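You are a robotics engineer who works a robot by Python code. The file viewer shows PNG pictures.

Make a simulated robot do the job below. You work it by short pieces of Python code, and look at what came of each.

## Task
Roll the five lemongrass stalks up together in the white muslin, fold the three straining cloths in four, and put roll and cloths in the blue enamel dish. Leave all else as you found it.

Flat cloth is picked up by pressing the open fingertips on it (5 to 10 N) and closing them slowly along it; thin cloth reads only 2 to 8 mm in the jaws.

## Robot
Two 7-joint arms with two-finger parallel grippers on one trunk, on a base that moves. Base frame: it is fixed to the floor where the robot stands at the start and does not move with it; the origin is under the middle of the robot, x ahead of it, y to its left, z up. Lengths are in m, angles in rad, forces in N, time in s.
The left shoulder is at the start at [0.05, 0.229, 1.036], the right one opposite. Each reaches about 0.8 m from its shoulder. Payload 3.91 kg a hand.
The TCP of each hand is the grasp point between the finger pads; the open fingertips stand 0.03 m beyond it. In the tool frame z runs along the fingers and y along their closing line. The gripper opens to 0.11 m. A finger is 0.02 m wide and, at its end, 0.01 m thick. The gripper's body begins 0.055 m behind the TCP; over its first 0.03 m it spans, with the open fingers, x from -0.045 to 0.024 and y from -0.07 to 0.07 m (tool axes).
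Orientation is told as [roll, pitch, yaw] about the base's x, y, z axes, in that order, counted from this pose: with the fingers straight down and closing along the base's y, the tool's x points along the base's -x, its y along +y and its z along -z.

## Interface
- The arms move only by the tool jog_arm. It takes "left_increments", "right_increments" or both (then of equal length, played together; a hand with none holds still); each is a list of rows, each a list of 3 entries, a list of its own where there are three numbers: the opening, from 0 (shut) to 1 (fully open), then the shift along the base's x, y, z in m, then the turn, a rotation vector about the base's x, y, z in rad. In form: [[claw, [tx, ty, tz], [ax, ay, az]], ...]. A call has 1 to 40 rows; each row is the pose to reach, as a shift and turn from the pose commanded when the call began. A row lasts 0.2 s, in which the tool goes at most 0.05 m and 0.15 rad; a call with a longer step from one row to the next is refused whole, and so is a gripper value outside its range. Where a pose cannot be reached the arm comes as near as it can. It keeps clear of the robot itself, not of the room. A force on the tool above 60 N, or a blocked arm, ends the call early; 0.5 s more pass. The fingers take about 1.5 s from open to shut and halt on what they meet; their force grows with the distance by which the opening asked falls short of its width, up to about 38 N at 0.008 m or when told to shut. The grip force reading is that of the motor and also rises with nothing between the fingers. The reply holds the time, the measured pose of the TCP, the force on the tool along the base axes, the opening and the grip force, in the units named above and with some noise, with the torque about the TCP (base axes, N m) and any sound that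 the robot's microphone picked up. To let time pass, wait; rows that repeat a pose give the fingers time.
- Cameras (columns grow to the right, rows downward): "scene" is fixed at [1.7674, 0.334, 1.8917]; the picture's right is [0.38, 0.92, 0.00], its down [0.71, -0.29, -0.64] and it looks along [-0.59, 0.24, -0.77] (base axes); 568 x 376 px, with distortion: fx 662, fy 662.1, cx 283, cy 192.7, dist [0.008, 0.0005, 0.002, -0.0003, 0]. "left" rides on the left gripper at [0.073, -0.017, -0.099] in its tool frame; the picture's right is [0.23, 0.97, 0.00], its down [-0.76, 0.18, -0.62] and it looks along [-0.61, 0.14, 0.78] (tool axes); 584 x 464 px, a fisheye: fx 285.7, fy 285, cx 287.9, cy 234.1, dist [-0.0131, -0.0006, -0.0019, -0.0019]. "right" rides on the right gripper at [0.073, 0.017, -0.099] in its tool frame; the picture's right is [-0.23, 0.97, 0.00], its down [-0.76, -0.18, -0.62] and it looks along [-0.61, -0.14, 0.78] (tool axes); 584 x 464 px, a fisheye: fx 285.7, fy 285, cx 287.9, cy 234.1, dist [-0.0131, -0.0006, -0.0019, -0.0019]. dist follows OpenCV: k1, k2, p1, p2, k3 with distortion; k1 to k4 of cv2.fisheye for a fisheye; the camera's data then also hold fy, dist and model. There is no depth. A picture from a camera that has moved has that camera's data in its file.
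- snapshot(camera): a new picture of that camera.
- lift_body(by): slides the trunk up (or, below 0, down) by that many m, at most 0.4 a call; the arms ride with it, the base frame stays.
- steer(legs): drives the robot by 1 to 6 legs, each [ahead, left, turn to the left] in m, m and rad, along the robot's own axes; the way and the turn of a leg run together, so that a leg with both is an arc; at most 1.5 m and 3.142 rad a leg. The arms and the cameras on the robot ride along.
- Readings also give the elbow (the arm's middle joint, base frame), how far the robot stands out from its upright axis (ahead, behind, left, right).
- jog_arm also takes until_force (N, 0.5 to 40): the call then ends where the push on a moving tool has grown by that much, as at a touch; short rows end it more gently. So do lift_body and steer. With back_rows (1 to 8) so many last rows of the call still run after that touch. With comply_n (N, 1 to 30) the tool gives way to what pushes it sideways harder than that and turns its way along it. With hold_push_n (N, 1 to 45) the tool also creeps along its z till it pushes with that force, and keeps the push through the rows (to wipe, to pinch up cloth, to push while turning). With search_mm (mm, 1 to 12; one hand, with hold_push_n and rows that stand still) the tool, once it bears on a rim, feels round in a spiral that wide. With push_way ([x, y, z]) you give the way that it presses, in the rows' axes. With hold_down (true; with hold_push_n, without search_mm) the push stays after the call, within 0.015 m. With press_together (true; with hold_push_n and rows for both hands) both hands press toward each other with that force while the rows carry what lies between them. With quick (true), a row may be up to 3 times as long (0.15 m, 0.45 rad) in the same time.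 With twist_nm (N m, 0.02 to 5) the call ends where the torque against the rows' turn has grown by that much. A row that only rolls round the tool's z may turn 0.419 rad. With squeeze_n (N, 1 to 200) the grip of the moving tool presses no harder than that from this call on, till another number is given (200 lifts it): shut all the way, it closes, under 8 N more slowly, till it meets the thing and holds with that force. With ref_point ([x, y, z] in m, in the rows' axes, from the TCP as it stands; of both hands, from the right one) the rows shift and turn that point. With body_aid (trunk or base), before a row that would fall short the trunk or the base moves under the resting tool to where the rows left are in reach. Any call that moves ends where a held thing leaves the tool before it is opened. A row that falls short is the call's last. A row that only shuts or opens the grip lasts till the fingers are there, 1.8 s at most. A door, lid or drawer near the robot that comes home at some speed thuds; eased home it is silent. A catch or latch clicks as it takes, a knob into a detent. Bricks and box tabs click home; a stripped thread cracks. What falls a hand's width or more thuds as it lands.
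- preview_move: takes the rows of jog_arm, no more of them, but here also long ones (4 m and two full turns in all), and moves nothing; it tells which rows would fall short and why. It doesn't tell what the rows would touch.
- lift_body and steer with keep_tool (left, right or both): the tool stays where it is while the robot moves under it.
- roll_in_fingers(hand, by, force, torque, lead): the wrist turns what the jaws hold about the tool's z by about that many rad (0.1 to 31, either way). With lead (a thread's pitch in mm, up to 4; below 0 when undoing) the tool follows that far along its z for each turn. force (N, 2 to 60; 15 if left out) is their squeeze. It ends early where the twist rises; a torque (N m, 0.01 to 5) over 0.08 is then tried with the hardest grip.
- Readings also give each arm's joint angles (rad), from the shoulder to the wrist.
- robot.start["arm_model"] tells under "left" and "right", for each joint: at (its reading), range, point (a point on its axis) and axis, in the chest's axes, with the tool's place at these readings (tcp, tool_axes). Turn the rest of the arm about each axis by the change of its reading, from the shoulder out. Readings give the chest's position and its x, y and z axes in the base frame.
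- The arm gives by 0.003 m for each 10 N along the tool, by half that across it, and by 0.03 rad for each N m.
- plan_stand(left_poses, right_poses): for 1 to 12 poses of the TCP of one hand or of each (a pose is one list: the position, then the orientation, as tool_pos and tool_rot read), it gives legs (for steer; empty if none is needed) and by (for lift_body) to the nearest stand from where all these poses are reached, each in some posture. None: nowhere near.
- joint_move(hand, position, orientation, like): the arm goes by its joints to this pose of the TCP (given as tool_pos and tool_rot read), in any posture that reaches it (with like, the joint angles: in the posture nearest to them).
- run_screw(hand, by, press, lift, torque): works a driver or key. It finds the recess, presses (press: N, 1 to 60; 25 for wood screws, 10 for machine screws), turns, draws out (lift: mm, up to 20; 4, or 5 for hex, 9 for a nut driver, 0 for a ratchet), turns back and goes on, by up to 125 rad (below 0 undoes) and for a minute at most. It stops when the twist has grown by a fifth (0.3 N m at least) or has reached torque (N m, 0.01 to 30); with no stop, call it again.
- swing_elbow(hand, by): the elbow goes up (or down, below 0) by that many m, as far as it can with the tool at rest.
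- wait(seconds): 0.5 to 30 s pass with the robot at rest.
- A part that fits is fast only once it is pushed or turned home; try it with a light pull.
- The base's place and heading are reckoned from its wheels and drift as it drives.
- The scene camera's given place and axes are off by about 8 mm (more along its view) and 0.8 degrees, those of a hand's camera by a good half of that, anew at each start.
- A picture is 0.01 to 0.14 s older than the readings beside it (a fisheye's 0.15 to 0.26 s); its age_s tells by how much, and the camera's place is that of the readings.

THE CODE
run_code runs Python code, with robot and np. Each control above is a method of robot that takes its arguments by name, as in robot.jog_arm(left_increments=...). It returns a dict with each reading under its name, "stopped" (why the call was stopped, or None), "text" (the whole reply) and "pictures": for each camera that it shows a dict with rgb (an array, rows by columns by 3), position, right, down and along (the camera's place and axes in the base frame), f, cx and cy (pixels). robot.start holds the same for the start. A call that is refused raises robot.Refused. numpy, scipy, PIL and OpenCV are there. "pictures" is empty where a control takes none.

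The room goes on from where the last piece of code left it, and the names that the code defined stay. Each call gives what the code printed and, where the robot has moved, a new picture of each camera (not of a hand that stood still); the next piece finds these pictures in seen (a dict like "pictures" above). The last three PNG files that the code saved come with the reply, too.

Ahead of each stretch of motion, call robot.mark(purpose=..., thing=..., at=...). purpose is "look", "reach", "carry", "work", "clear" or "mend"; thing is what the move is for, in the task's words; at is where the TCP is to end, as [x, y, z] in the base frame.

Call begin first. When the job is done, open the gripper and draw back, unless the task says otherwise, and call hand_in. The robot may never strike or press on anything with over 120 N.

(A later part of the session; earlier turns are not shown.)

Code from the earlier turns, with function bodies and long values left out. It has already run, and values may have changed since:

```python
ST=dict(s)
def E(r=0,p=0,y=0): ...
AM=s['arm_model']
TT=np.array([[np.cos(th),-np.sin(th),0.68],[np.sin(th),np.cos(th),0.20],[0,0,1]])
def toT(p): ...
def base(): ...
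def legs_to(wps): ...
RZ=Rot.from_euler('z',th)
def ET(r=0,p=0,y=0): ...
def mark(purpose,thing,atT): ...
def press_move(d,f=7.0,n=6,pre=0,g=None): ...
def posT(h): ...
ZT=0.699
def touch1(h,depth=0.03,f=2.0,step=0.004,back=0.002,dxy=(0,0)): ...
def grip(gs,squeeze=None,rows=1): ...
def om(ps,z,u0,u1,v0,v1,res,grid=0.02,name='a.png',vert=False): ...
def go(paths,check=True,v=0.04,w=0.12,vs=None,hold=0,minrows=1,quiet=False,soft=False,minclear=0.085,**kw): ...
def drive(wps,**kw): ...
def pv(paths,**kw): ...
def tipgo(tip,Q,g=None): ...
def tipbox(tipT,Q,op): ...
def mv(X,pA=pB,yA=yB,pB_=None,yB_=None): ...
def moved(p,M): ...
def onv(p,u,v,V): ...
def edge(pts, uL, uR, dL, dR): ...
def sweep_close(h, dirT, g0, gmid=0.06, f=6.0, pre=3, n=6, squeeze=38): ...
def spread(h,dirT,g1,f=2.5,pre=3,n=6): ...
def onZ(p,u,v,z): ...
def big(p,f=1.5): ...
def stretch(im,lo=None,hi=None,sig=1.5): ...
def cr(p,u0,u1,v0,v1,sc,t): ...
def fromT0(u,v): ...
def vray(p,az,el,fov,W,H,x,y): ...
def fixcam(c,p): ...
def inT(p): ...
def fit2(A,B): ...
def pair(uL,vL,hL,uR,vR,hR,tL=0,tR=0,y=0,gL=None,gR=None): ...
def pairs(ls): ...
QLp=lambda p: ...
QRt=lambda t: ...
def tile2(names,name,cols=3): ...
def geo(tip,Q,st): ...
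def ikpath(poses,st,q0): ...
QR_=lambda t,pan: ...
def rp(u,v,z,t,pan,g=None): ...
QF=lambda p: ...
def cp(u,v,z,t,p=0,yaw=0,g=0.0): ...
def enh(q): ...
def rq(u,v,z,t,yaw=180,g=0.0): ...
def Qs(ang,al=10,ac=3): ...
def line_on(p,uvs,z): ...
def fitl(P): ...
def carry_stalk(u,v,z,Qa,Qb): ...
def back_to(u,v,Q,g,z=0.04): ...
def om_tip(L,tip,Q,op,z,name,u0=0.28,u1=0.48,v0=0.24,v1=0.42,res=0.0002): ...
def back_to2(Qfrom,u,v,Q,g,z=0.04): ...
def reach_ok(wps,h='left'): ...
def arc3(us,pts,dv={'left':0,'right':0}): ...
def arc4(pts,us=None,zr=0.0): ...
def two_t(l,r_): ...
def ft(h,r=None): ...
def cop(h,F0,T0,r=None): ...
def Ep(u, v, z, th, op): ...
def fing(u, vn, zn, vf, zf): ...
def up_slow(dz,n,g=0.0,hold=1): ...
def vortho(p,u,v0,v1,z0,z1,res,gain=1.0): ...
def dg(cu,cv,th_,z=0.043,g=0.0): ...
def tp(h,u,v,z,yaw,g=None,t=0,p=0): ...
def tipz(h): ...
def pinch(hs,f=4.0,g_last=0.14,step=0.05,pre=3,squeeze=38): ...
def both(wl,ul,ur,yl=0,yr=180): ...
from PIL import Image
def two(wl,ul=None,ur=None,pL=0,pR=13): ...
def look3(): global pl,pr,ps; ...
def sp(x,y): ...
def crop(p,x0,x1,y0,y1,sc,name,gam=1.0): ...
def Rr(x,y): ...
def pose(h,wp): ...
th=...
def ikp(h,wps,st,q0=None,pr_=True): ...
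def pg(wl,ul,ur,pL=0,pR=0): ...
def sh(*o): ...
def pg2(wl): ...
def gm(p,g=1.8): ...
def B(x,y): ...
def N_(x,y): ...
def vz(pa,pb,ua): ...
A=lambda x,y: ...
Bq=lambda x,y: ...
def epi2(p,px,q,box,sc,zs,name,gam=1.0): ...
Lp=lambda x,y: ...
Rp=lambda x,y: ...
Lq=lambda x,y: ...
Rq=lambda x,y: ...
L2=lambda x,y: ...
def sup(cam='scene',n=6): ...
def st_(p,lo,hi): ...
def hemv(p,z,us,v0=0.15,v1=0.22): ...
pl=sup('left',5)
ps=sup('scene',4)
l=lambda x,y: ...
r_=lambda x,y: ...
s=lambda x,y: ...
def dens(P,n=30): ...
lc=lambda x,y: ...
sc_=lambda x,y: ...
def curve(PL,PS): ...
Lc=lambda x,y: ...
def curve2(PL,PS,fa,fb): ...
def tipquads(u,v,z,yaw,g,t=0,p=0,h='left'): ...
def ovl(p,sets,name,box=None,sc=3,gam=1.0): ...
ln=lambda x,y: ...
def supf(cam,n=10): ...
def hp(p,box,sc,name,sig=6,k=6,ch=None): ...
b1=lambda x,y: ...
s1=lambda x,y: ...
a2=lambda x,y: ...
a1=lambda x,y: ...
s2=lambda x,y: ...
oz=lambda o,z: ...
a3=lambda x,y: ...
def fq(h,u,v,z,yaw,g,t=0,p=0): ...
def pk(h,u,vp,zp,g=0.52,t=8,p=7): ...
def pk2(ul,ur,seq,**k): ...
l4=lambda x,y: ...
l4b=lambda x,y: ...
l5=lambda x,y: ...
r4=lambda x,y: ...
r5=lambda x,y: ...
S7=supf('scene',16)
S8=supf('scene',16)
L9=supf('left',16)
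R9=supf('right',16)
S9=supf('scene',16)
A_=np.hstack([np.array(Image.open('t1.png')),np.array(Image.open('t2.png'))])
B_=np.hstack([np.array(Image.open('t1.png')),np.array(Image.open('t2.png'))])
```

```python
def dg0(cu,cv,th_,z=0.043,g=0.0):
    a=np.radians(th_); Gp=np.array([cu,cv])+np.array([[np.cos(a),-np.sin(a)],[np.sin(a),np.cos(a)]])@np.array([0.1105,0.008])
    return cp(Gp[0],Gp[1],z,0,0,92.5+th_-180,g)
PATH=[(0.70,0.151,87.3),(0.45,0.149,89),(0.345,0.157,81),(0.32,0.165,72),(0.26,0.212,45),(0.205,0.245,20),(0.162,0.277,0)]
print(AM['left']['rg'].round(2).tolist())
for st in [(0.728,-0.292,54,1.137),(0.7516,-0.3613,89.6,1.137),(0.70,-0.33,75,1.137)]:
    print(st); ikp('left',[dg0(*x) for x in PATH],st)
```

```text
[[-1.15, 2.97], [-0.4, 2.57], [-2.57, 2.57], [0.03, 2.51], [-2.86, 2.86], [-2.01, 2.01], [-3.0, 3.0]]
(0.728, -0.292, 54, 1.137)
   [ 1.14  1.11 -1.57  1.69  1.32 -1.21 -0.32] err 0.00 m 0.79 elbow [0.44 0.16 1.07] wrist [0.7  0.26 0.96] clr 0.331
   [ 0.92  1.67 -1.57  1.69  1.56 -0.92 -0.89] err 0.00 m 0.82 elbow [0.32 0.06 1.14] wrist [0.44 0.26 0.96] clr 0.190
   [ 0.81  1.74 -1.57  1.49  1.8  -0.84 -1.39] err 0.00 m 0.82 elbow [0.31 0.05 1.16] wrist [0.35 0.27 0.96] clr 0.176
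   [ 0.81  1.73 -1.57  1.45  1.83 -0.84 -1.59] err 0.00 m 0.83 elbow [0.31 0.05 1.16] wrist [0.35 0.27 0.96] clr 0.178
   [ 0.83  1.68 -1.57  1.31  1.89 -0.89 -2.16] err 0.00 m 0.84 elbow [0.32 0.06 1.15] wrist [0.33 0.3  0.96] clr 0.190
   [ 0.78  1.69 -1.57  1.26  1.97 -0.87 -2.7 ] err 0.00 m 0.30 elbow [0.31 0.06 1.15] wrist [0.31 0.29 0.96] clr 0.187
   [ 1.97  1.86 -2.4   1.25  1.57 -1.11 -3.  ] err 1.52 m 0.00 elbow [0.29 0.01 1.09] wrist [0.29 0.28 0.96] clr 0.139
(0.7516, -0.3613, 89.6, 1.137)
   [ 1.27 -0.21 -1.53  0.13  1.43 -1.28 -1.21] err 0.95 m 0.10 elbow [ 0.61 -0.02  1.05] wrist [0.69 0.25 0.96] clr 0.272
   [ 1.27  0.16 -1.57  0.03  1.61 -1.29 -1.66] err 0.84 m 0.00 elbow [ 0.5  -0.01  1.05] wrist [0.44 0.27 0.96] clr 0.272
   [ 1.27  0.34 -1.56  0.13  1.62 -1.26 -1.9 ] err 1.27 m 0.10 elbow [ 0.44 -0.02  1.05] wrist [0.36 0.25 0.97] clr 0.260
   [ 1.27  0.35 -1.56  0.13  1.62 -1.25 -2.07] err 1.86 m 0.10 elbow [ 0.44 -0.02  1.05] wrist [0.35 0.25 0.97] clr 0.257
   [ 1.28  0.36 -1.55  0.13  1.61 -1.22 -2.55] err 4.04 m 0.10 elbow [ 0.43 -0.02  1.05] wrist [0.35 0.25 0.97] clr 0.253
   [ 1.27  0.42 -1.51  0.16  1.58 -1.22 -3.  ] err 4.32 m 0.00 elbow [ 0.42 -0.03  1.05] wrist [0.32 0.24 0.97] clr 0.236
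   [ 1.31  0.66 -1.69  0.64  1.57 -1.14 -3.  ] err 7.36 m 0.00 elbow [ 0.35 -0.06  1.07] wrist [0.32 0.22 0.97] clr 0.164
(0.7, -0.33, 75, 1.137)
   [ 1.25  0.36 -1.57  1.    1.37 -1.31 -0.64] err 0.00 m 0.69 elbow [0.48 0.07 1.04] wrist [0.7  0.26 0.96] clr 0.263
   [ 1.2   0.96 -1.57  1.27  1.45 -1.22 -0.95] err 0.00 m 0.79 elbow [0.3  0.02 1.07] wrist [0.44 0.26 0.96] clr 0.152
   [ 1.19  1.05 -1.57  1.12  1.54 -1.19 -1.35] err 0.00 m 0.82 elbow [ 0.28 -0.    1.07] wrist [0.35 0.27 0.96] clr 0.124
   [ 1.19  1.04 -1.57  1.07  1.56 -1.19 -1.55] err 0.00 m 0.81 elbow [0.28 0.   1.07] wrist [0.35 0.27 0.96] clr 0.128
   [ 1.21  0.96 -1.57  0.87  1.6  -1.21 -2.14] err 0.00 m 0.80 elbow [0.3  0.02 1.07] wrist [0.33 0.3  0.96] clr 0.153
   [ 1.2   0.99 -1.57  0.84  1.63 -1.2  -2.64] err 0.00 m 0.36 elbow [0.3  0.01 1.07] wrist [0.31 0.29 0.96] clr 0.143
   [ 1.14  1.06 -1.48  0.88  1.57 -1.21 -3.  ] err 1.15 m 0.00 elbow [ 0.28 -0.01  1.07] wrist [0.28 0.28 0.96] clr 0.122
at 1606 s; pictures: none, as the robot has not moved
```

```python
def dgl(cu,cv,th_,z=0.043,g=0.0,lean=0,flip=-180):
    a=np.radians(th_); Gp=np.array([cu,cv])+np.array([[np.cos(a),-np.sin(a)],[np.sin(a),np.cos(a)]])@np.array([0.1105,0.008])
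    Q=ET()*E(y=92.5+th_-180)*E(0,lean,0)*E(y=flip+180)
    return tipgo([Gp[0],Gp[1],ZT+z],Q,g)
for lean in (15,-15):
    print(lean); ikp('left',[dgl(*x,lean=lean) for x in PATH],(0.728,-0.292,54,1.137))
q0=[1.14,1.11,-1.57,1.69,1.32,-1.21,2.8]
print('180'); ikp('left',[dg(*x) for x in PATH],(0.728,-0.292,54,1.137),q0=q0)
print('180 z1.177'); ikp('left',[dg(*x) for x in PATH],(0.728,-0.292,54,1.177),q0=q0)
print('orange'); 
for zc_ in (1.137,1.09,1.05):
    ikp('left',[cp(0.52,0.415,0.0115,-7,0,180,0.45),cp(0.52,0.40,0.225,0,0,180),cp(0.19,0.40,0.138,0,0,0),cp(0.19,0.28,0.06,10,0,0),cp(0.19,0.25,0.02,10,0,0)],(0.728,-0.292,54,zc_),q0=q0)
```

```text
15
   [ 1.15  0.94 -1.57  1.58  1.25 -1.49 -0.25] err 0.00 m 0.51 elbow [0.49 0.17 1.06] wrist [0.75 0.26 0.95] clr 0.361
   [ 0.97  1.57 -1.57  1.73  1.27 -1.18 -0.63] err 0.00 m 0.78 elbow [0.33 0.08 1.12] wrist [0.5  0.26 0.95] clr 0.217
   [ 0.86  1.7  -1.57  1.62  1.35 -0.99 -0.98] err 0.00 m 0.87 elbow [0.31 0.05 1.15] wrist [0.41 0.26 0.95] clr 0.185
   [ 0.84  1.71 -1.57  1.62  1.34 -0.93 -1.14] err 0.00 m 0.85 elbow [0.31 0.05 1.15] wrist [0.4  0.26 0.95] clr 0.181
   [ 0.8   1.74 -1.57  1.56  1.37 -0.75 -1.66] err 0.00 m 0.83 elbow [0.31 0.05 1.16] wrist [0.37 0.26 0.95] clr 0.177
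   [ 0.67  1.8  -1.57  1.53  1.6  -0.51 -2.3 ] err 0.00 m 0.71 elbow [0.31 0.04 1.18] wrist [0.33 0.24 0.95] clr 0.168
   [ 1.45  1.9  -2.14  1.41  1.7  -0.65 -3.  ] err 0.03 m 0.00 elbow [ 0.28 -0.01  1.14] wrist [0.28 0.23 0.95] clr 0.117
-15
   [ 1.09  1.25 -1.57  1.73  1.47 -0.91 -0.48] err 0.00 m 0.78 elbow [0.4  0.14 1.08] wrist [0.64 0.26 0.95] clr 0.299
   [ 0.82  1.72 -1.57  1.59  2.05 -0.74 -1.35] err 0.00 m 0.81 elbow [0.31 0.05 1.16] wrist [0.39 0.26 0.95] clr 0.179
   [ 0.7   1.72 -1.57  1.29  2.37 -0.86 -1.9 ] err 0.00 m 0.49 elbow [0.31 0.05 1.16] wrist [0.3  0.27 0.95] clr 0.183
   [ 0.73  1.68 -1.57  1.21  2.35 -0.95 -2.06] err 0.00 m 0.51 elbow [0.32 0.06 1.15] wrist [0.29 0.29 0.95] clr 0.190
   [ 0.83  1.53 -1.57  0.94  2.23 -1.18 -2.51] err 0.00 m 0.49 elbow [0.34 0.08 1.11] wrist [0.29 0.33 0.95] clr 0.223
   [ 0.84  1.49 -1.57  0.85  2.13 -1.26 -2.94] err 0.00 m 0.07 elbow [0.34 0.09 1.11] wrist [0.28 0.34 0.95] clr 0.233
   [ 2.01  1.68 -2.57  1.12  1.75 -1.27 -3.  ] err 4.01 m 0.00 elbow [0.31 0.05 1.11] wrist [0.3  0.32 0.97] clr 0.185
180
   [ 1.14  1.11 -1.57  1.69  1.32 -1.21  2.82] err 0.00 m 0.18 elbow [0.44 0.16 1.07] wrist [0.7  0.26 0.96] clr 0.331
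   [ 0.92  1.67 -1.57  1.69  1.56 -0.92  2.25] err 0.00 m 0.75 elbow [0.32 0.06 1.14] wrist [0.44 0.26 0.96] clr 0.190
   [ 0.81  1.74 -1.57  1.49  1.8  -0.84  1.75] err 0.00 m 0.83 elbow [0.31 0.05 1.16] wrist [0.35 0.27 0.96] clr 0.176
   [ 0.81  1.73 -1.57  1.45  1.83 -0.84  1.55] err 0.00 m 0.83 elbow [0.31 0.05 1.16] wrist [0.35 0.27 0.96] clr 0.178
   [ 0.83  1.68 -1.57  1.31  1.88 -0.89  0.98] err 0.00 m 0.89 elbow [0.32 0.06 1.15] wrist [0.33 0.3  0.96] clr 0.190
   [ 0.78  1.69 -1.57  1.26  1.97 -0.87  0.44] err 0.00 m 0.87 elbow [0.31 0.06 1.15] wrist [0.31 0.29 0.96] clr 0.187
   [ 0.7   1.7  -1.57  1.17  2.11 -0.85 -0.06] err 0.00 m 0.76 elbow [0.31 0.06 1.15] wrist [0.27 0.28 0.96] clr 0.187
180 z1.177
   [ 1.06  1.06 -1.57  1.6   1.28 -1.14  2.81] err 0.00 m 0.20 elbow [0.45 0.16 1.09] wrist [0.7  0.26 0.96] clr 0.337
   [ 0.82  1.59 -1.57  1.61  1.55 -0.82  2.25] err 0.00 m 0.75 elbow [0.33 0.07 1.17] wrist [0.44 0.26 0.96] clr 0.209
   [ 0.7   1.65 -1.57  1.41  1.85 -0.74  1.72] err 0.00 m 0.92 elbow [0.32 0.06 1.18] wrist [0.35 0.27 0.96] clr 0.197
   [ 0.7   1.64 -1.57  1.36  1.88 -0.75  1.52] err 0.00 m 0.93 elbow [0.32 0.07 1.18] wrist [0.35 0.27 0.96] clr 0.198
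   [ 0.73  1.58 -1.57  1.22  1.95 -0.8   0.94] err 0.00 m 0.91 elbow [0.33 0.07 1.17] wrist [0.33 0.3  0.96] clr 0.210
   [ 0.68  1.6  -1.57  1.16  2.05 -0.79  0.39] err 0.00 m 0.81 elbow [0.33 0.07 1.17] wrist [0.31 0.29 0.96] clr 0.207
   [ 0.61  1.6  -1.57  1.07  2.2  -0.78 -0.12] err 0.00 m 0.66 elbow [0.33 0.07 1.17] wrist [0.27 0.28 0.96] clr 0.206
orange
   [ 1.11  0.93 -1.57  0.54  1.78 -1.27  1.76] err 0.00 m 0.50 elbow [0.49 0.17 1.05] wrist [0.52 0.44 0.93] clr 0.360
   [ 1.59  1.34 -1.57  1.24  1.57 -1.59  2.1 ] err 0.00 m 0.42 elbow [0.39 0.13 1.14] wrist [0.52 0.4  1.14] clr 0.287
   [ 1.68  1.7  -2.57  0.45  2.86 -1.03  3.  ] err 27.88 m 0.00 elbow [0.31 0.04 1.12] wrist [0.1  0.24 1.03] clr 0.173
   [ 1.78  2.11 -2.57  1.04  2.86 -0.48  3.  ] err 20.17 m 0.00 elbow [ 0.27 -0.07  1.09] wrist [0.14 0.11 0.89] clr 0.071
   [ 1.73  2.2  -2.57  1.2   2.86 -0.34  3.  ] err 18.42 m 0.00 elbow [ 0.26 -0.1   1.09] wrist [0.16 0.08 0.87] clr 0.057
   [ 1.21  1.05 -1.57  0.73  1.72 -1.34  1.85] err 0.00 m 0.67 elbow [0.46 0.17 1.03] wrist [0.52 0.44 0.93] clr 0.345
   [ 1.71  1.32 -1.57  1.22  1.56 -1.71  2.1 ] err 0.00 m 0.30 elbow [0.39 0.13 1.1 ] wrist [0.52 0.4  1.14] clr 0.290
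   [ 2.97  1.73 -2.57  0.03  1.61 -1.3   3.  ] err 27.56 m 0.00 elbow [0.33 0.07 1.05] wrist [0.08 0.23 1.  ] clr 0.206
   [ 2.76  1.93 -2.57  0.03  1.93 -1.22  3.  ] err 20.66 m 0.00 elbow [0.32 0.04 0.99] wrist [0.07 0.16 0.89] clr 0.168
   [ 2.76  2.01 -2.57  0.03  1.94 -1.17  3.  ] err 19.09 m 0.00 elbow [0.32 0.03 0.97] wrist [0.07 0.14 0.85] clr 0.155
   [ 1.29  1.11 -1.57  0.83  1.69 -1.42  1.9 ] err 0.00 m 0.59 elbow [0.44 0.16 1.01] wrist [0.52 0.44 0.93] clr 0.336
   [ 1.81  1.3  -1.57  1.19  1.54 -1.81  2.09] err 0.00 m 0.20 elbow [0.39 0.14 1.07] wrist [0.52 0.4  1.14] clr 0.295
   [ 1.82  0.77  1.7   1.27 -1.57 -1.22  3.  ] err 14.77 m 0.00 elbow [0.51 0.18 1.1 ] wrist [0.22 0.26 1.03] clr 0.338
   [ 1.82  0.88  1.86  1.36 -1.57 -1.13  3.  ] err 3.82 m 0.00 elbow [0.47 0.18 1.09] wrist [0.2  0.21 0.97] clr 0.286
   [ 1.74  0.93  1.97  1.35 -1.57 -1.08  3.  ] err 1.91 m 0.00 elbow [0.46 0.17 1.07] wrist [0.2  0.19 0.93] clr 0.274
at 1606 s; pictures: none, as the robot has not moved
```

```python
mark('reach','blue enamel dish, far rim',[0.68,0.21,ZT+0.13])
paths={'left':[cp(0.645,0.11,0.125,2,-5,45,0.4),cp(0.665,0.17,0.135,0,0,100,0.35),cp(0.68,0.205,0.13,0,0,135,0.3)],
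       'right':[tp('right',0.845,0.085,0.15,180,0.5,t=3,p=8),tp('right',0.87,0.12,0.20,180,0.5,t=3,p=4),tp('right',0.885,0.145,0.225,180,0.5,t=3,p=0)]}
pv(paths,v=0.04,w=0.14)
go(paths,v=0.04,w=0.14)
drive([(0.728,-0.292,54)],keep_tool='left')
look3()
```

```text
18 rows; clear 0.1499602304392103 | every row is in reach
t=1610.3 stopped=None
  left [0.6809 0.2051 0.8584] [  0.   -0.2 134.8] F [-0.4, -0.1, -1.2] open 0.0328 gf 0.0
  right [0.8854 0.1436 0.9535] [  -3.    -0.3 -179.9] F [0.4, 0.2, -0.2] open 0.0552 gf 0.0
  # stops so far: 2
  elbows [ 0.5669 -0.0679  0.9902] [ 1.117  -0.0544  1.0719]
legs [[0.095, -0.052, -2.922]]
t=1615.2 stopped=None
  left [0.7974 0.5716 0.8585] [  0.   -0.1 170.9] F [-0.6, 0.4, -1.2] open 0.0328 gf 0.2 elb [0.7891, 0.294, 0.934]
  right [1.2861 0.6881 0.9519] [  -3.    -0.3 -175.1] F [0.6, -0.4, 0.1] open 0.0552 gf 0.1 elb [1.529, 0.512, 1.072]
  # stops so far: 2
  # cut short: leg 1
base (array([ 0.7684, -0.3505]), np.float64(-4488.837845952435)) [0.56, 0.3, 0.45, 0.44]
at 1615 s; pictures: scene, right, left, m1.png, m2.png, m3.png
```

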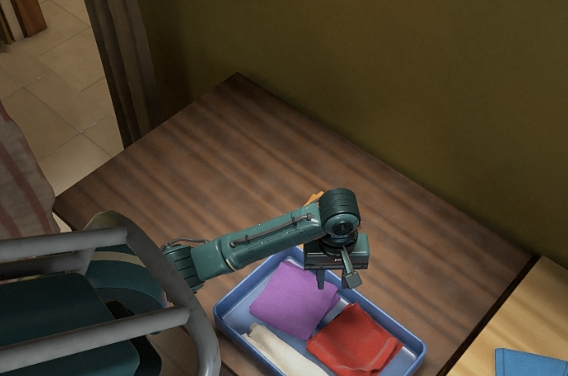

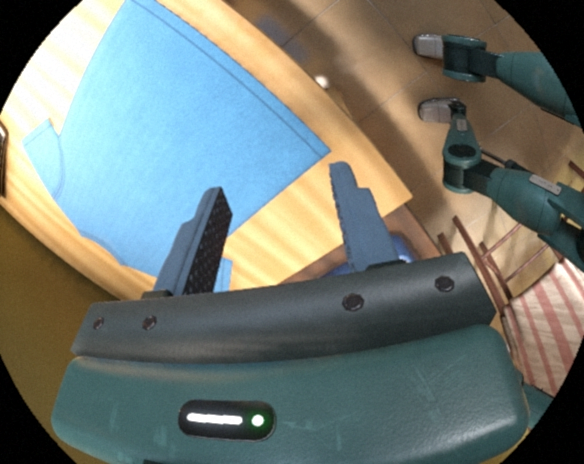

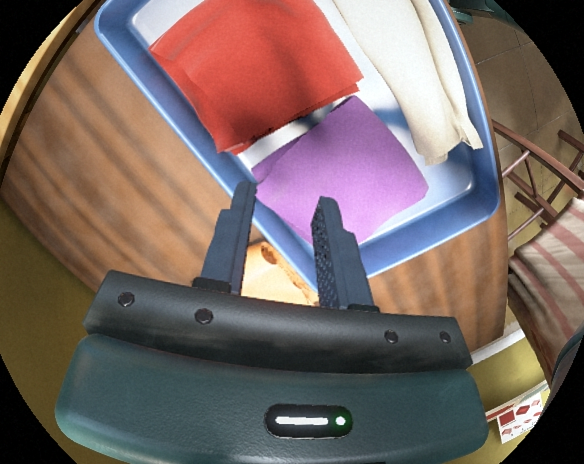

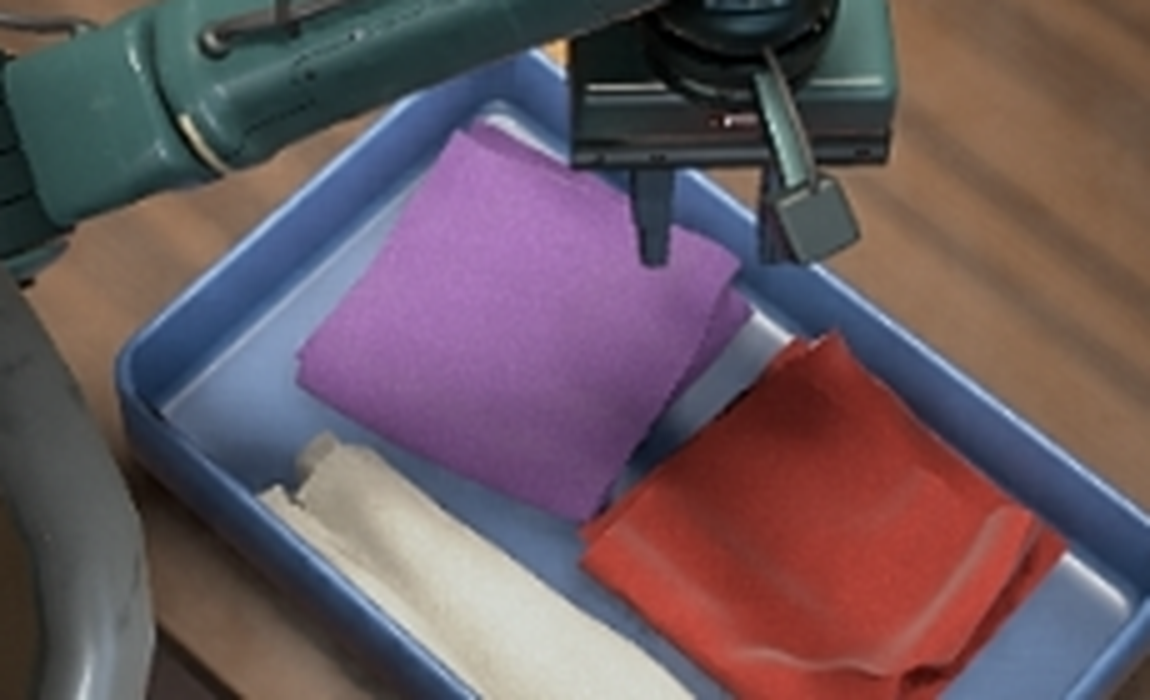

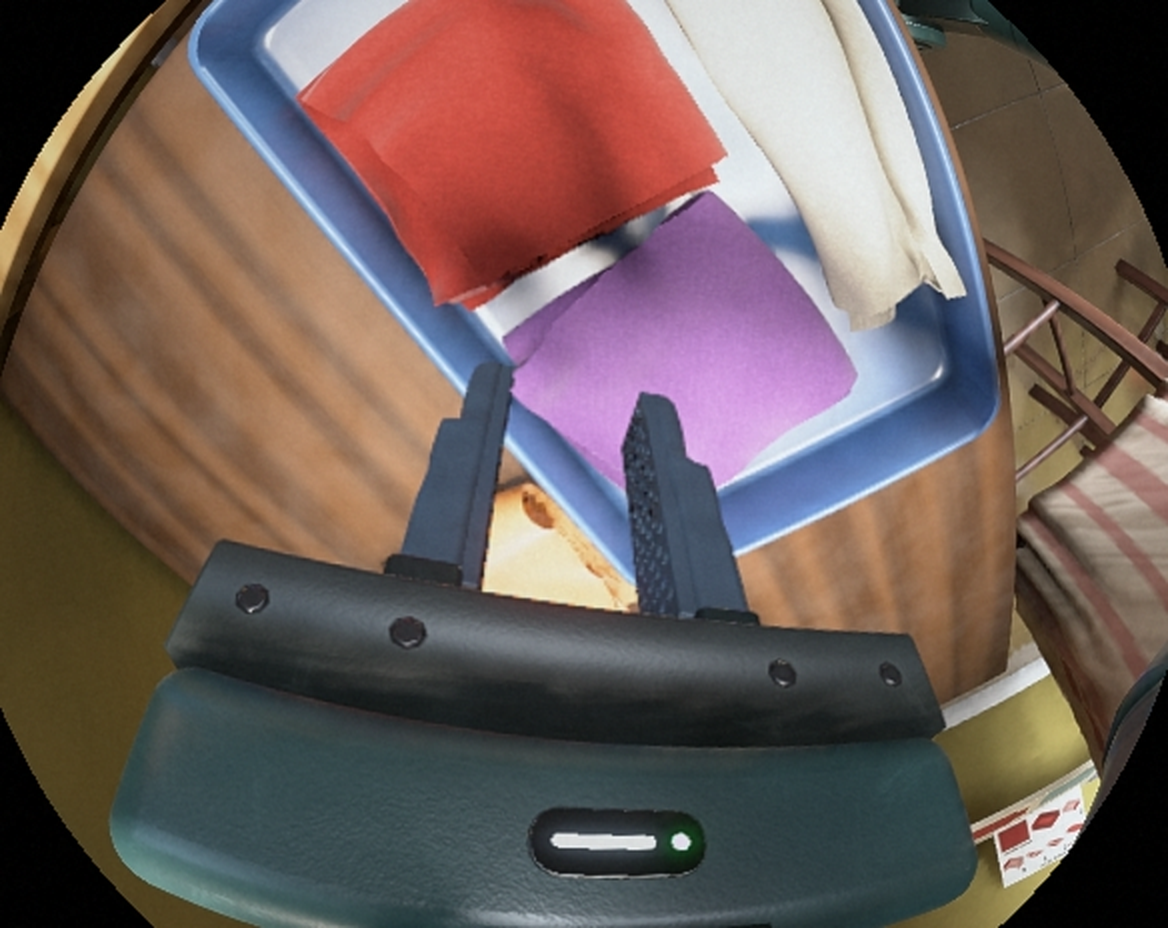

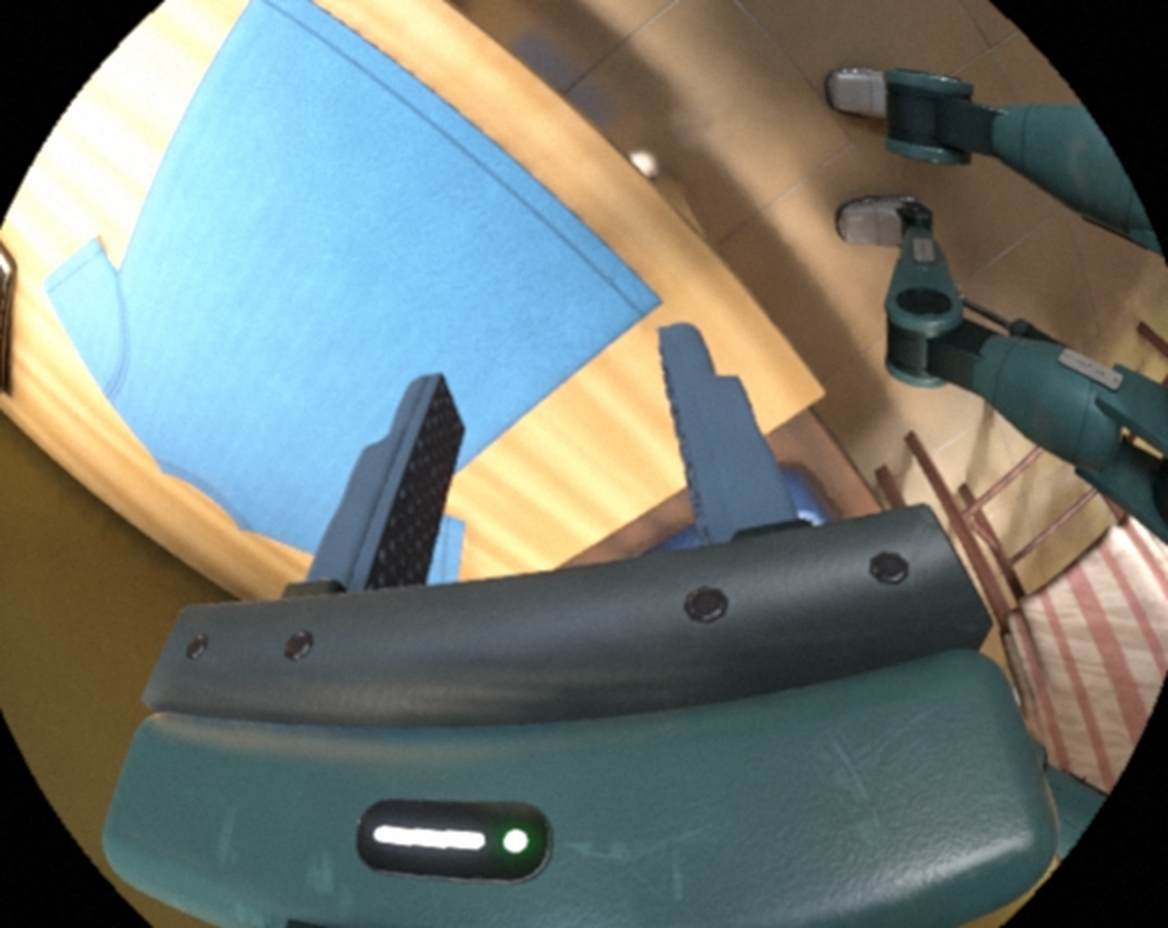

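```python
print('th was',th)
TH_T=float(np.arctan2(TT[1,0],TT[0,0])); th=TH_T
def baseT():
    p,h=base(); return toT(p),(np.degrees(h-TH_T)+180)%360-180
print(np.degrees(TH_T),RZ.as_euler('xyz',degrees=True),baseT(),ST['stands out'],ST['chest position'])
import types,dis
def gl(f,seen):
    out=set()
    def walk(c):
        for i in dis.get_instructions(c):
            if i.opname=='LOAD_GLOBAL': out.add(i.argval)
        for k in c.co_consts:
            if isinstance(k,types.CodeType): walk(k)
    walk(f.__code__)
    for n in out:
        if n in seen or n not in globals(): continue
        seen[n]=globals()[n]
        if isinstance(seen[n],types.FunctionType) and seen[n].__globals__ is globals(): gl(seen[n],seen)
    return seen
sn={}
for f_ in [go,drive,dg,cp,pv,sweep_close,mark,grip,touch1,look3,om,sh,press_move,ikp]: gl(f_,sn)
print({k:(v if np.isscalar(v) else (np.round(v,3).tolist() if isinstance(v,np.ndarray) and v.size<10 else type(v).__name__)) for k,v in sn.items() if not isinstance(v,(types.FunctionType,types.ModuleType))})
print({k:ST[k] for k in ST if 'left_joint' in k or k in('stopped','cut short')})
```

```text
th was 80
35.83831881486176 [ 0.      0.     35.8383] (array([ 0.7684, -0.3505]), np.float64(58.98619627928949)) [0.56, 0.3, 0.45, 0.44] [1.1914, 0.1747, 1.1779]
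{'TT': [[0.811, -0.585, 0.367], [0.585, 0.811, 0.008], [0.0, 0.0, 1.0]], 'robot': 'Robot', 'ST': 'dict', 'Rot': 'type', 'GR': 'dict', 'TI': [[0.811, 0.585, -0.302], [-0.585, 0.811, 0.208], [0.0, 0.0, 1.0]], 'OFF': 'dict', 'RD': 'Rotation', 'Slerp': 'type', 'RZ': 'Rotation', 'TH_T': 0.6254966616987698, 'YAW': 'dict', 'ZT': 0.699, 'pr': 'dict', 'Sref': 'dict', 'CAL2': 'dict', 'TT0': [[0.906, -0.424, 0.68], [0.424, 0.906, 0.2], [0.0, 0.0, 1.0]], 'CAL': 'dict', 'TTref': [[0.872, -0.489, 0.493], [0.489, 0.872, 0.159], [0.0, 0.0, 1.0]], 'pl': 'dict', 'ps': 'dict', 'AM': 'dict'}
{'stopped': None, 'left_joint angles': [0.316, 0.559, -0.047, 1.758, 0.609, -2.018, 1.484], 'cut short': 'leg 1'}
at 1615 s; pictures: none, as the robot has not moved
```

```python
mark('reach','blue enamel dish, far rim',[0.69,0.27,ZT+0.13])
Lg_=legs_to([(0.728,-0.292,54)]); print(Lg_)
assert abs(Lg_[0][2])<0.12 and np.hypot(*Lg_[0][:2])<0.09
drive([(0.728,-0.292,54)])
print(posT('left'),posT('right'),toT(ST['left_elbow']),ST['left_joint angles'])
look3()
om([pl,ps],ZT+0.055,0.48,0.90,0.0,0.32,0.0005,0.02,'a.png',vert=True)
```

```text
[[0.02651037570521472, 0.06597356060710888, -0.08702554222429226]]
legs [[0.027, 0.066, -0.087]]
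t=1616.8 stopped=None
  left [0.766  0.6276 0.8587] [  0.   -0.1 166. ] F [-0.4, 0.2, -1.4] open 0.0328 gf 0.1 elb [0.734, 0.351, 0.934]
  right [1.2628 0.7019 0.9515] [  -3.    -0.3 -179.9] F [0.6, 0.1, -0.2] open 0.0552 gf 0.0 elb [1.49, 0.5061, 1.072]
  # stops so far: 2
base (array([ 0.7259, -0.293 ]), np.float64(54.23064657970366)) [0.56, 0.3, 0.45, 0.44]
[0.6865 0.2684 0.8587] [1.1279 0.0397 0.9533] [0.4986 0.0629 0.934 ] [0.318, 0.557, -0.047, 1.758, 0.609, -2.018, 1.484]
at 1617 s; pictures: scene, right, left, m2.png, m3.png, a.png
```

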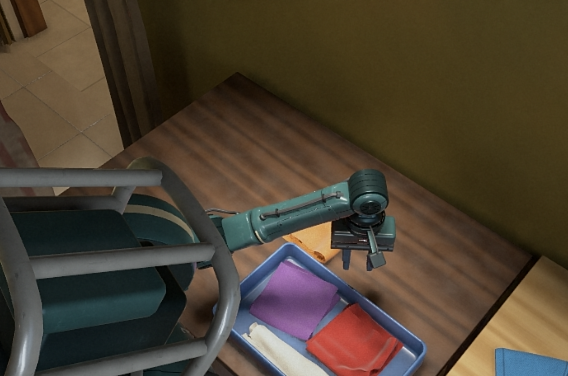

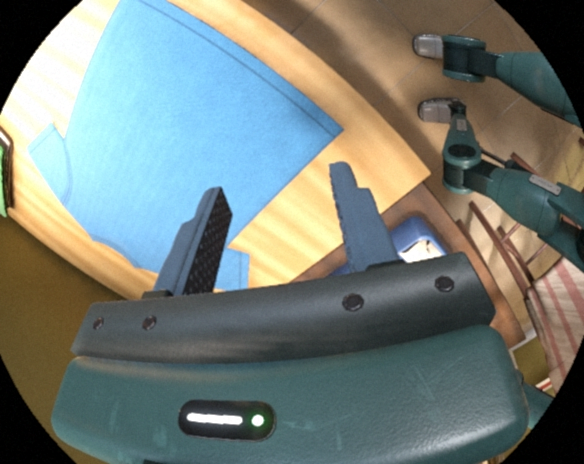

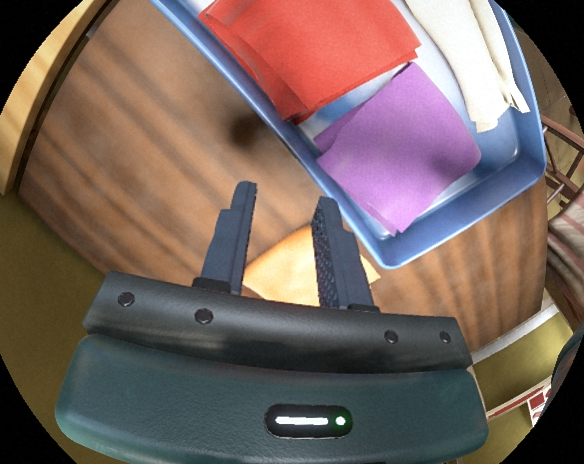

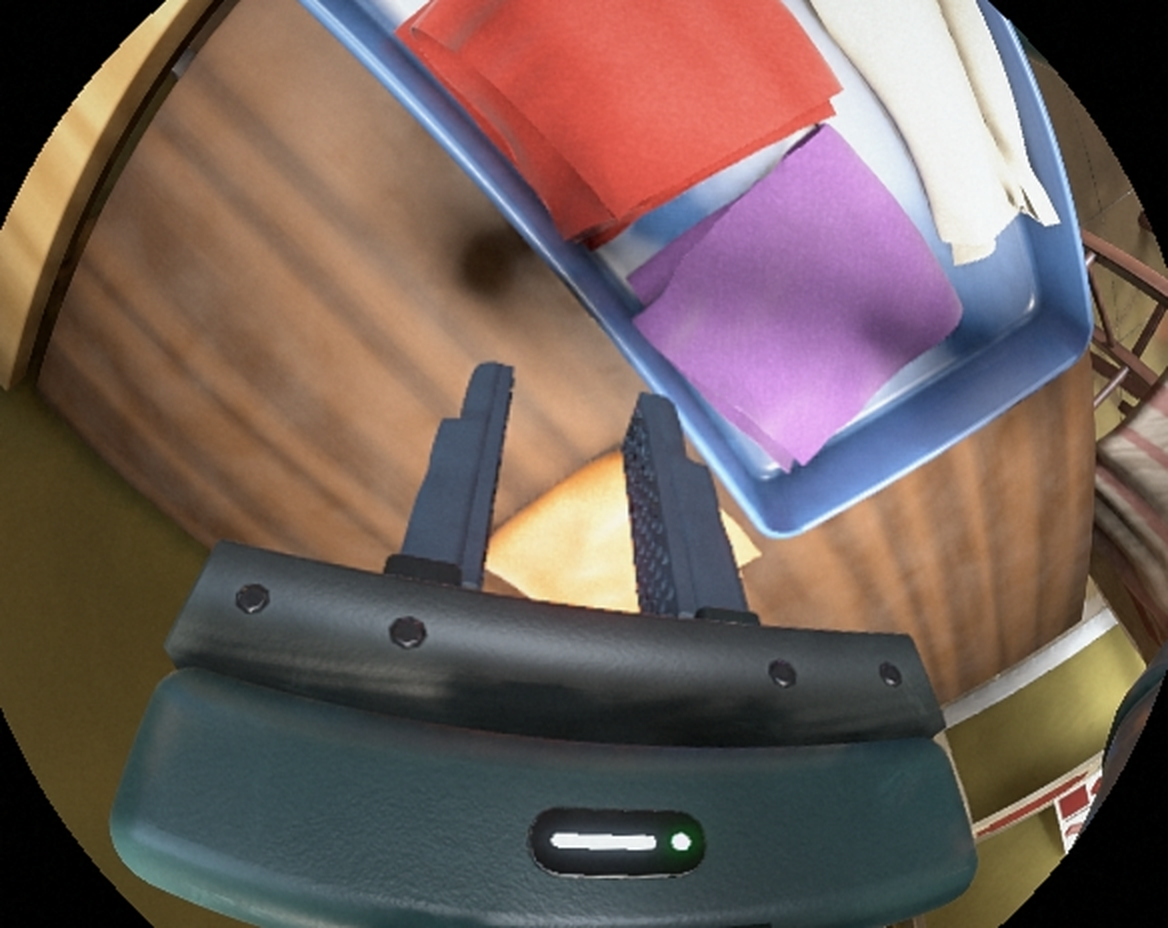

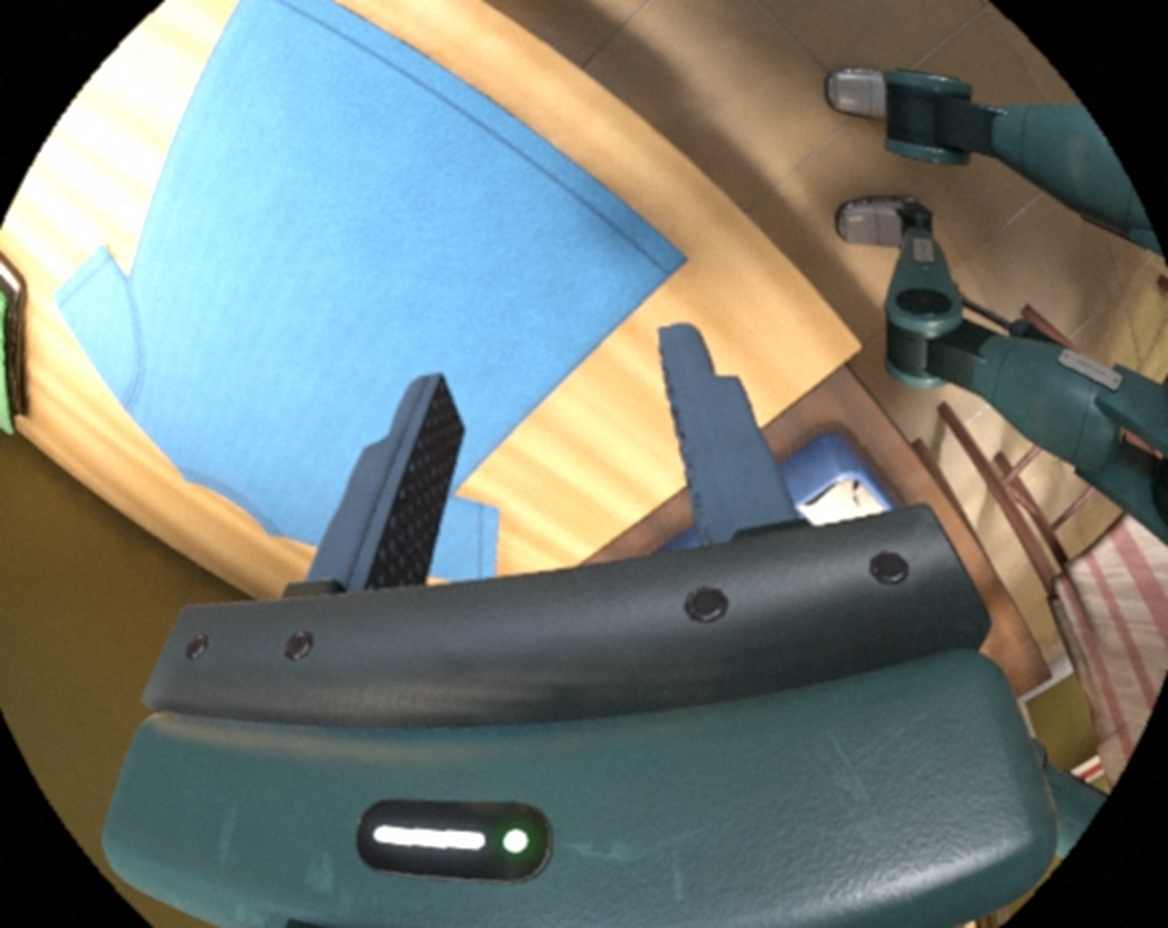

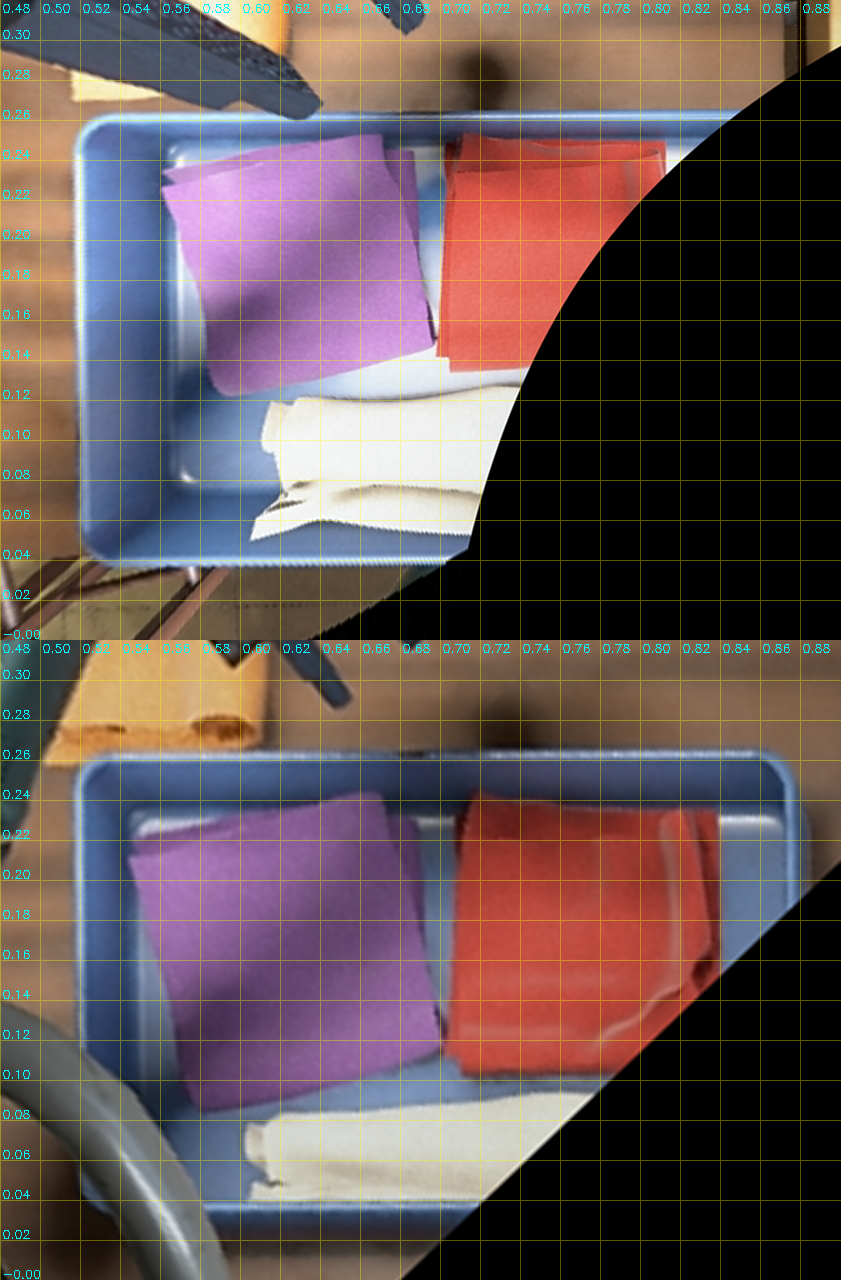

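```python
mark('reach','blue enamel dish, far rim',[0.697,0.263,ZT+0.043])
pa_={'left':[cp(0.694,0.264,0.10,0,0,165,0.26),cp(0.697,0.2625,0.072,0,0,179.8,0.24),cp(0.697,0.2625,0.043,0,0,179.8,0.24)]}
pv({'left':pa_['left']+[dg(*x) for x in PATH[1:]]},v=0.03,w=0.12)
go(pa_,v=0.02,w=0.13)
print(ST['left_joint angles'])
look3()
```

```text
33 rows; clear 0.13700448245497268 | every row is in reach
t=1619.1 stopped=None
  left [0.6966 0.2626 0.7714] [  0.    0.  179.8] F [-0.5, 0.3, -0.9] open 0.0269 gf 0.0
  # stops so far: 2
  elbows [0.4881 0.0498 0.927 ] [ 1.2023 -0.254   1.072 ]
[0.246, 0.572, -0.194, 1.606, 0.607, -1.74, 2.382]
at 1619 s; pictures: scene, left, m1.png, m2.png, m3.png
```

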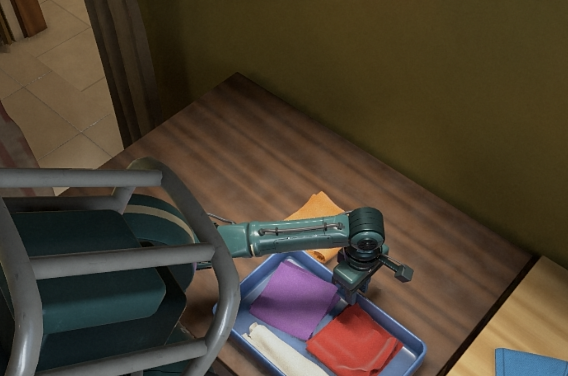

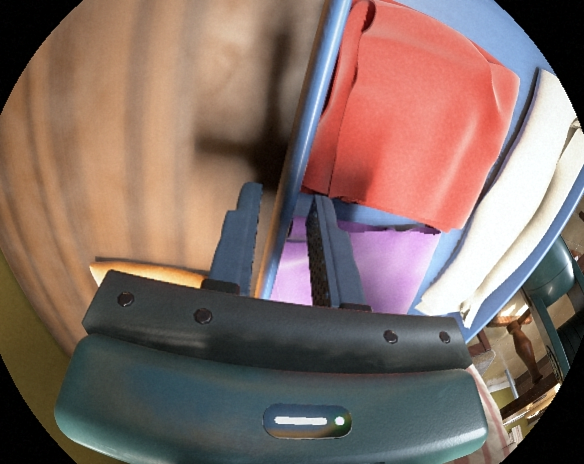

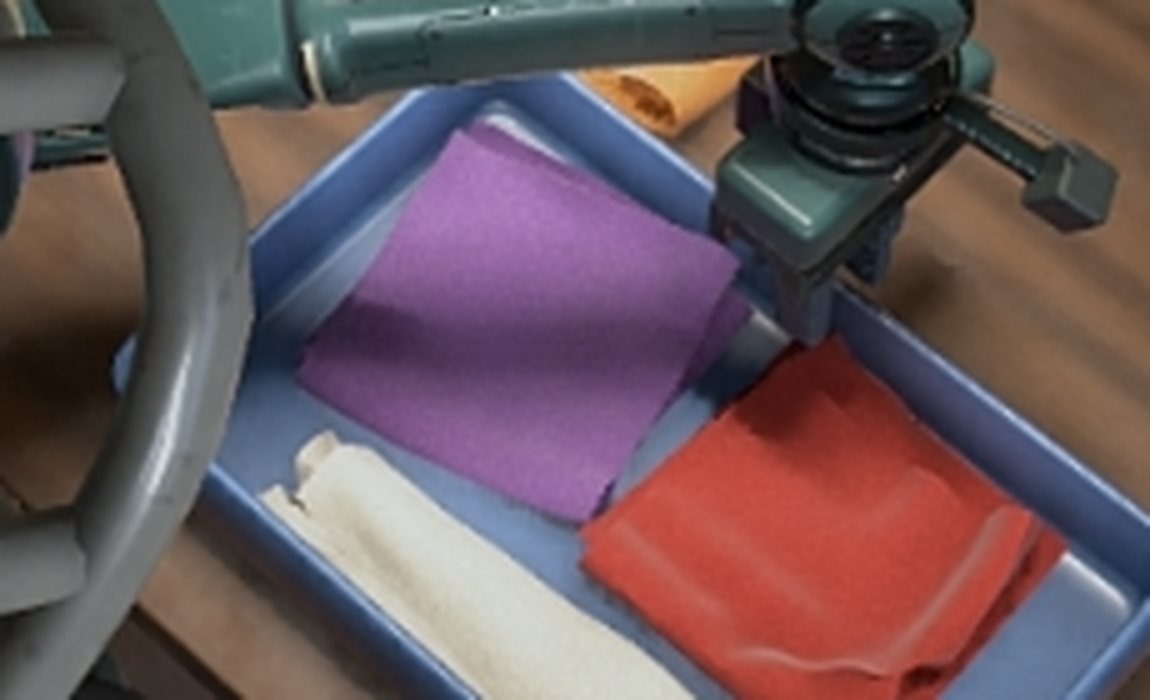

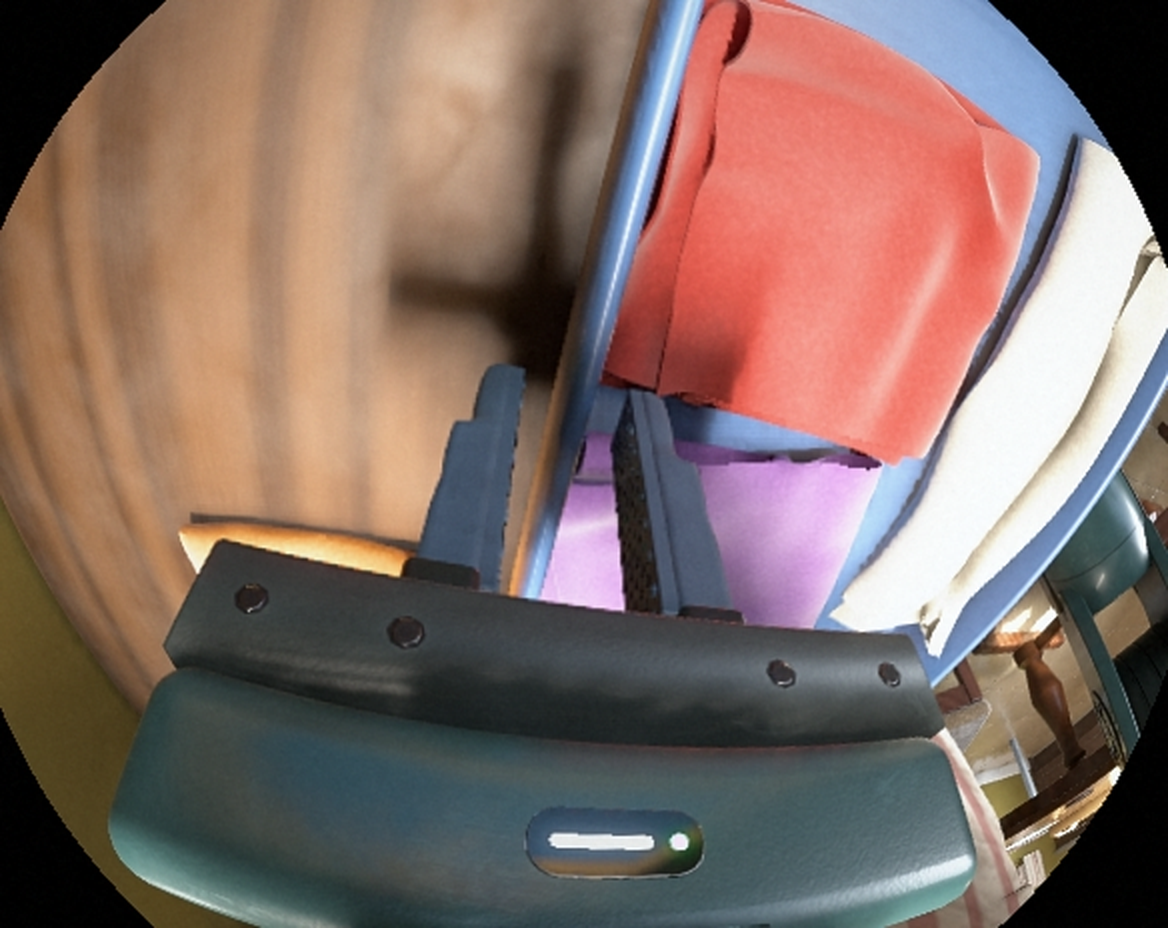

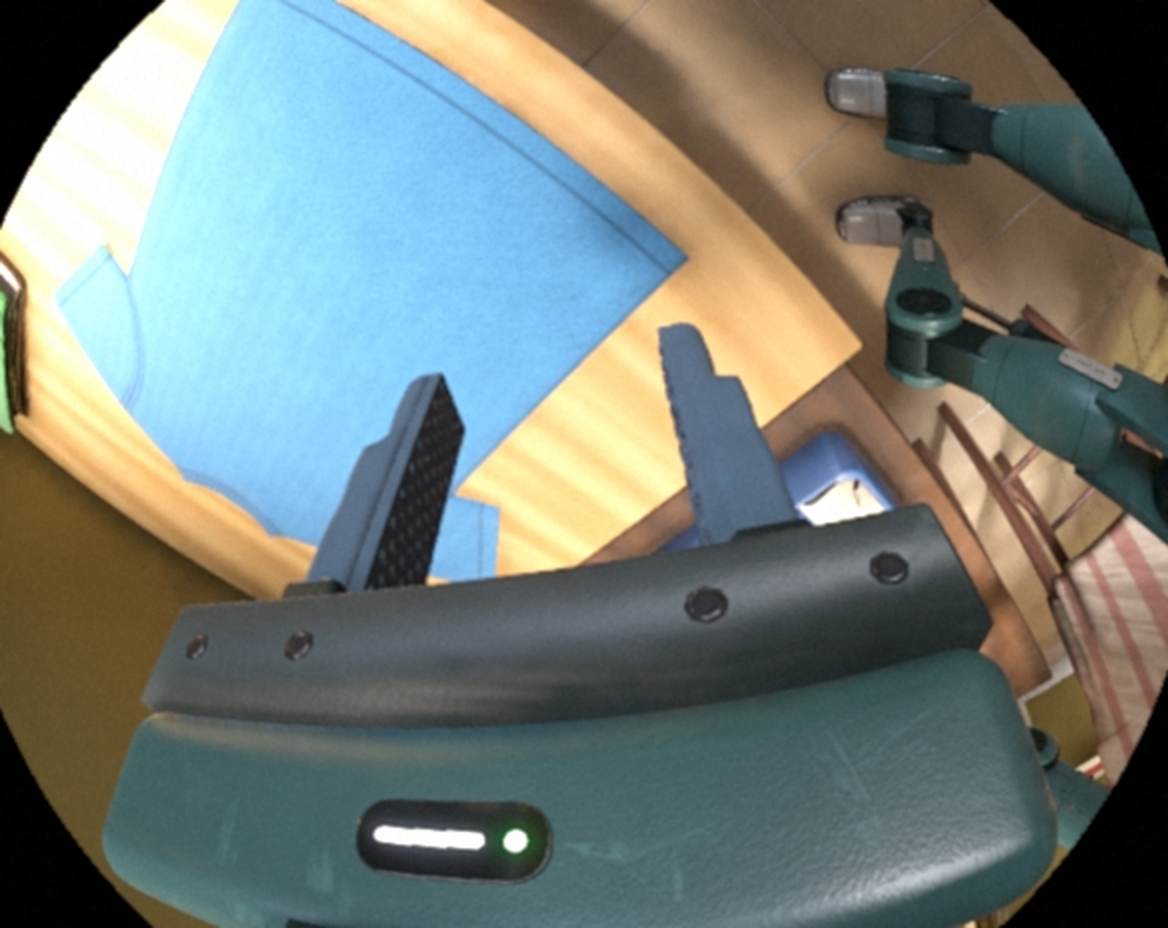

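```python
grip({'left':0.0},squeeze=200,rows=2)
mark('carry','blue enamel dish, back to its place',[0.345,0.267,ZT+0.043])
go({'left':[dg(0.685,0.151,87.3),dg(0.45,0.149,88.5),dg(0.345,0.157,81)]},vs=[0.006,0.016,0.014],w=0.05)
print(ST['left_joint angles'])
look3()
```

```text
t=1620.5 stopped=None
  left [0.6966 0.2625 0.7716] [  -0.3   -0.  -179.9] F [0.4, -0.1, -1.0] open 0.0056 gf 37.8
  # stops so far: 2
t=1626.1 stopped=None
  left [0.3541 0.2672 0.7727] [ -0.1   0.  173.6] F [0.1, 0.1, -1.0] open 0.0056 gf 37.5
  # stops so far: 2
  elbows [ 0.325  -0.0289  1.008 ] [ 1.2028 -0.2533  1.0711]
[-0.511, 0.899, 0.579, 1.422, 1.007, -1.454, 1.614]
at 1626 s; pictures: scene, left, m1.png, m2.png, m3.png
```

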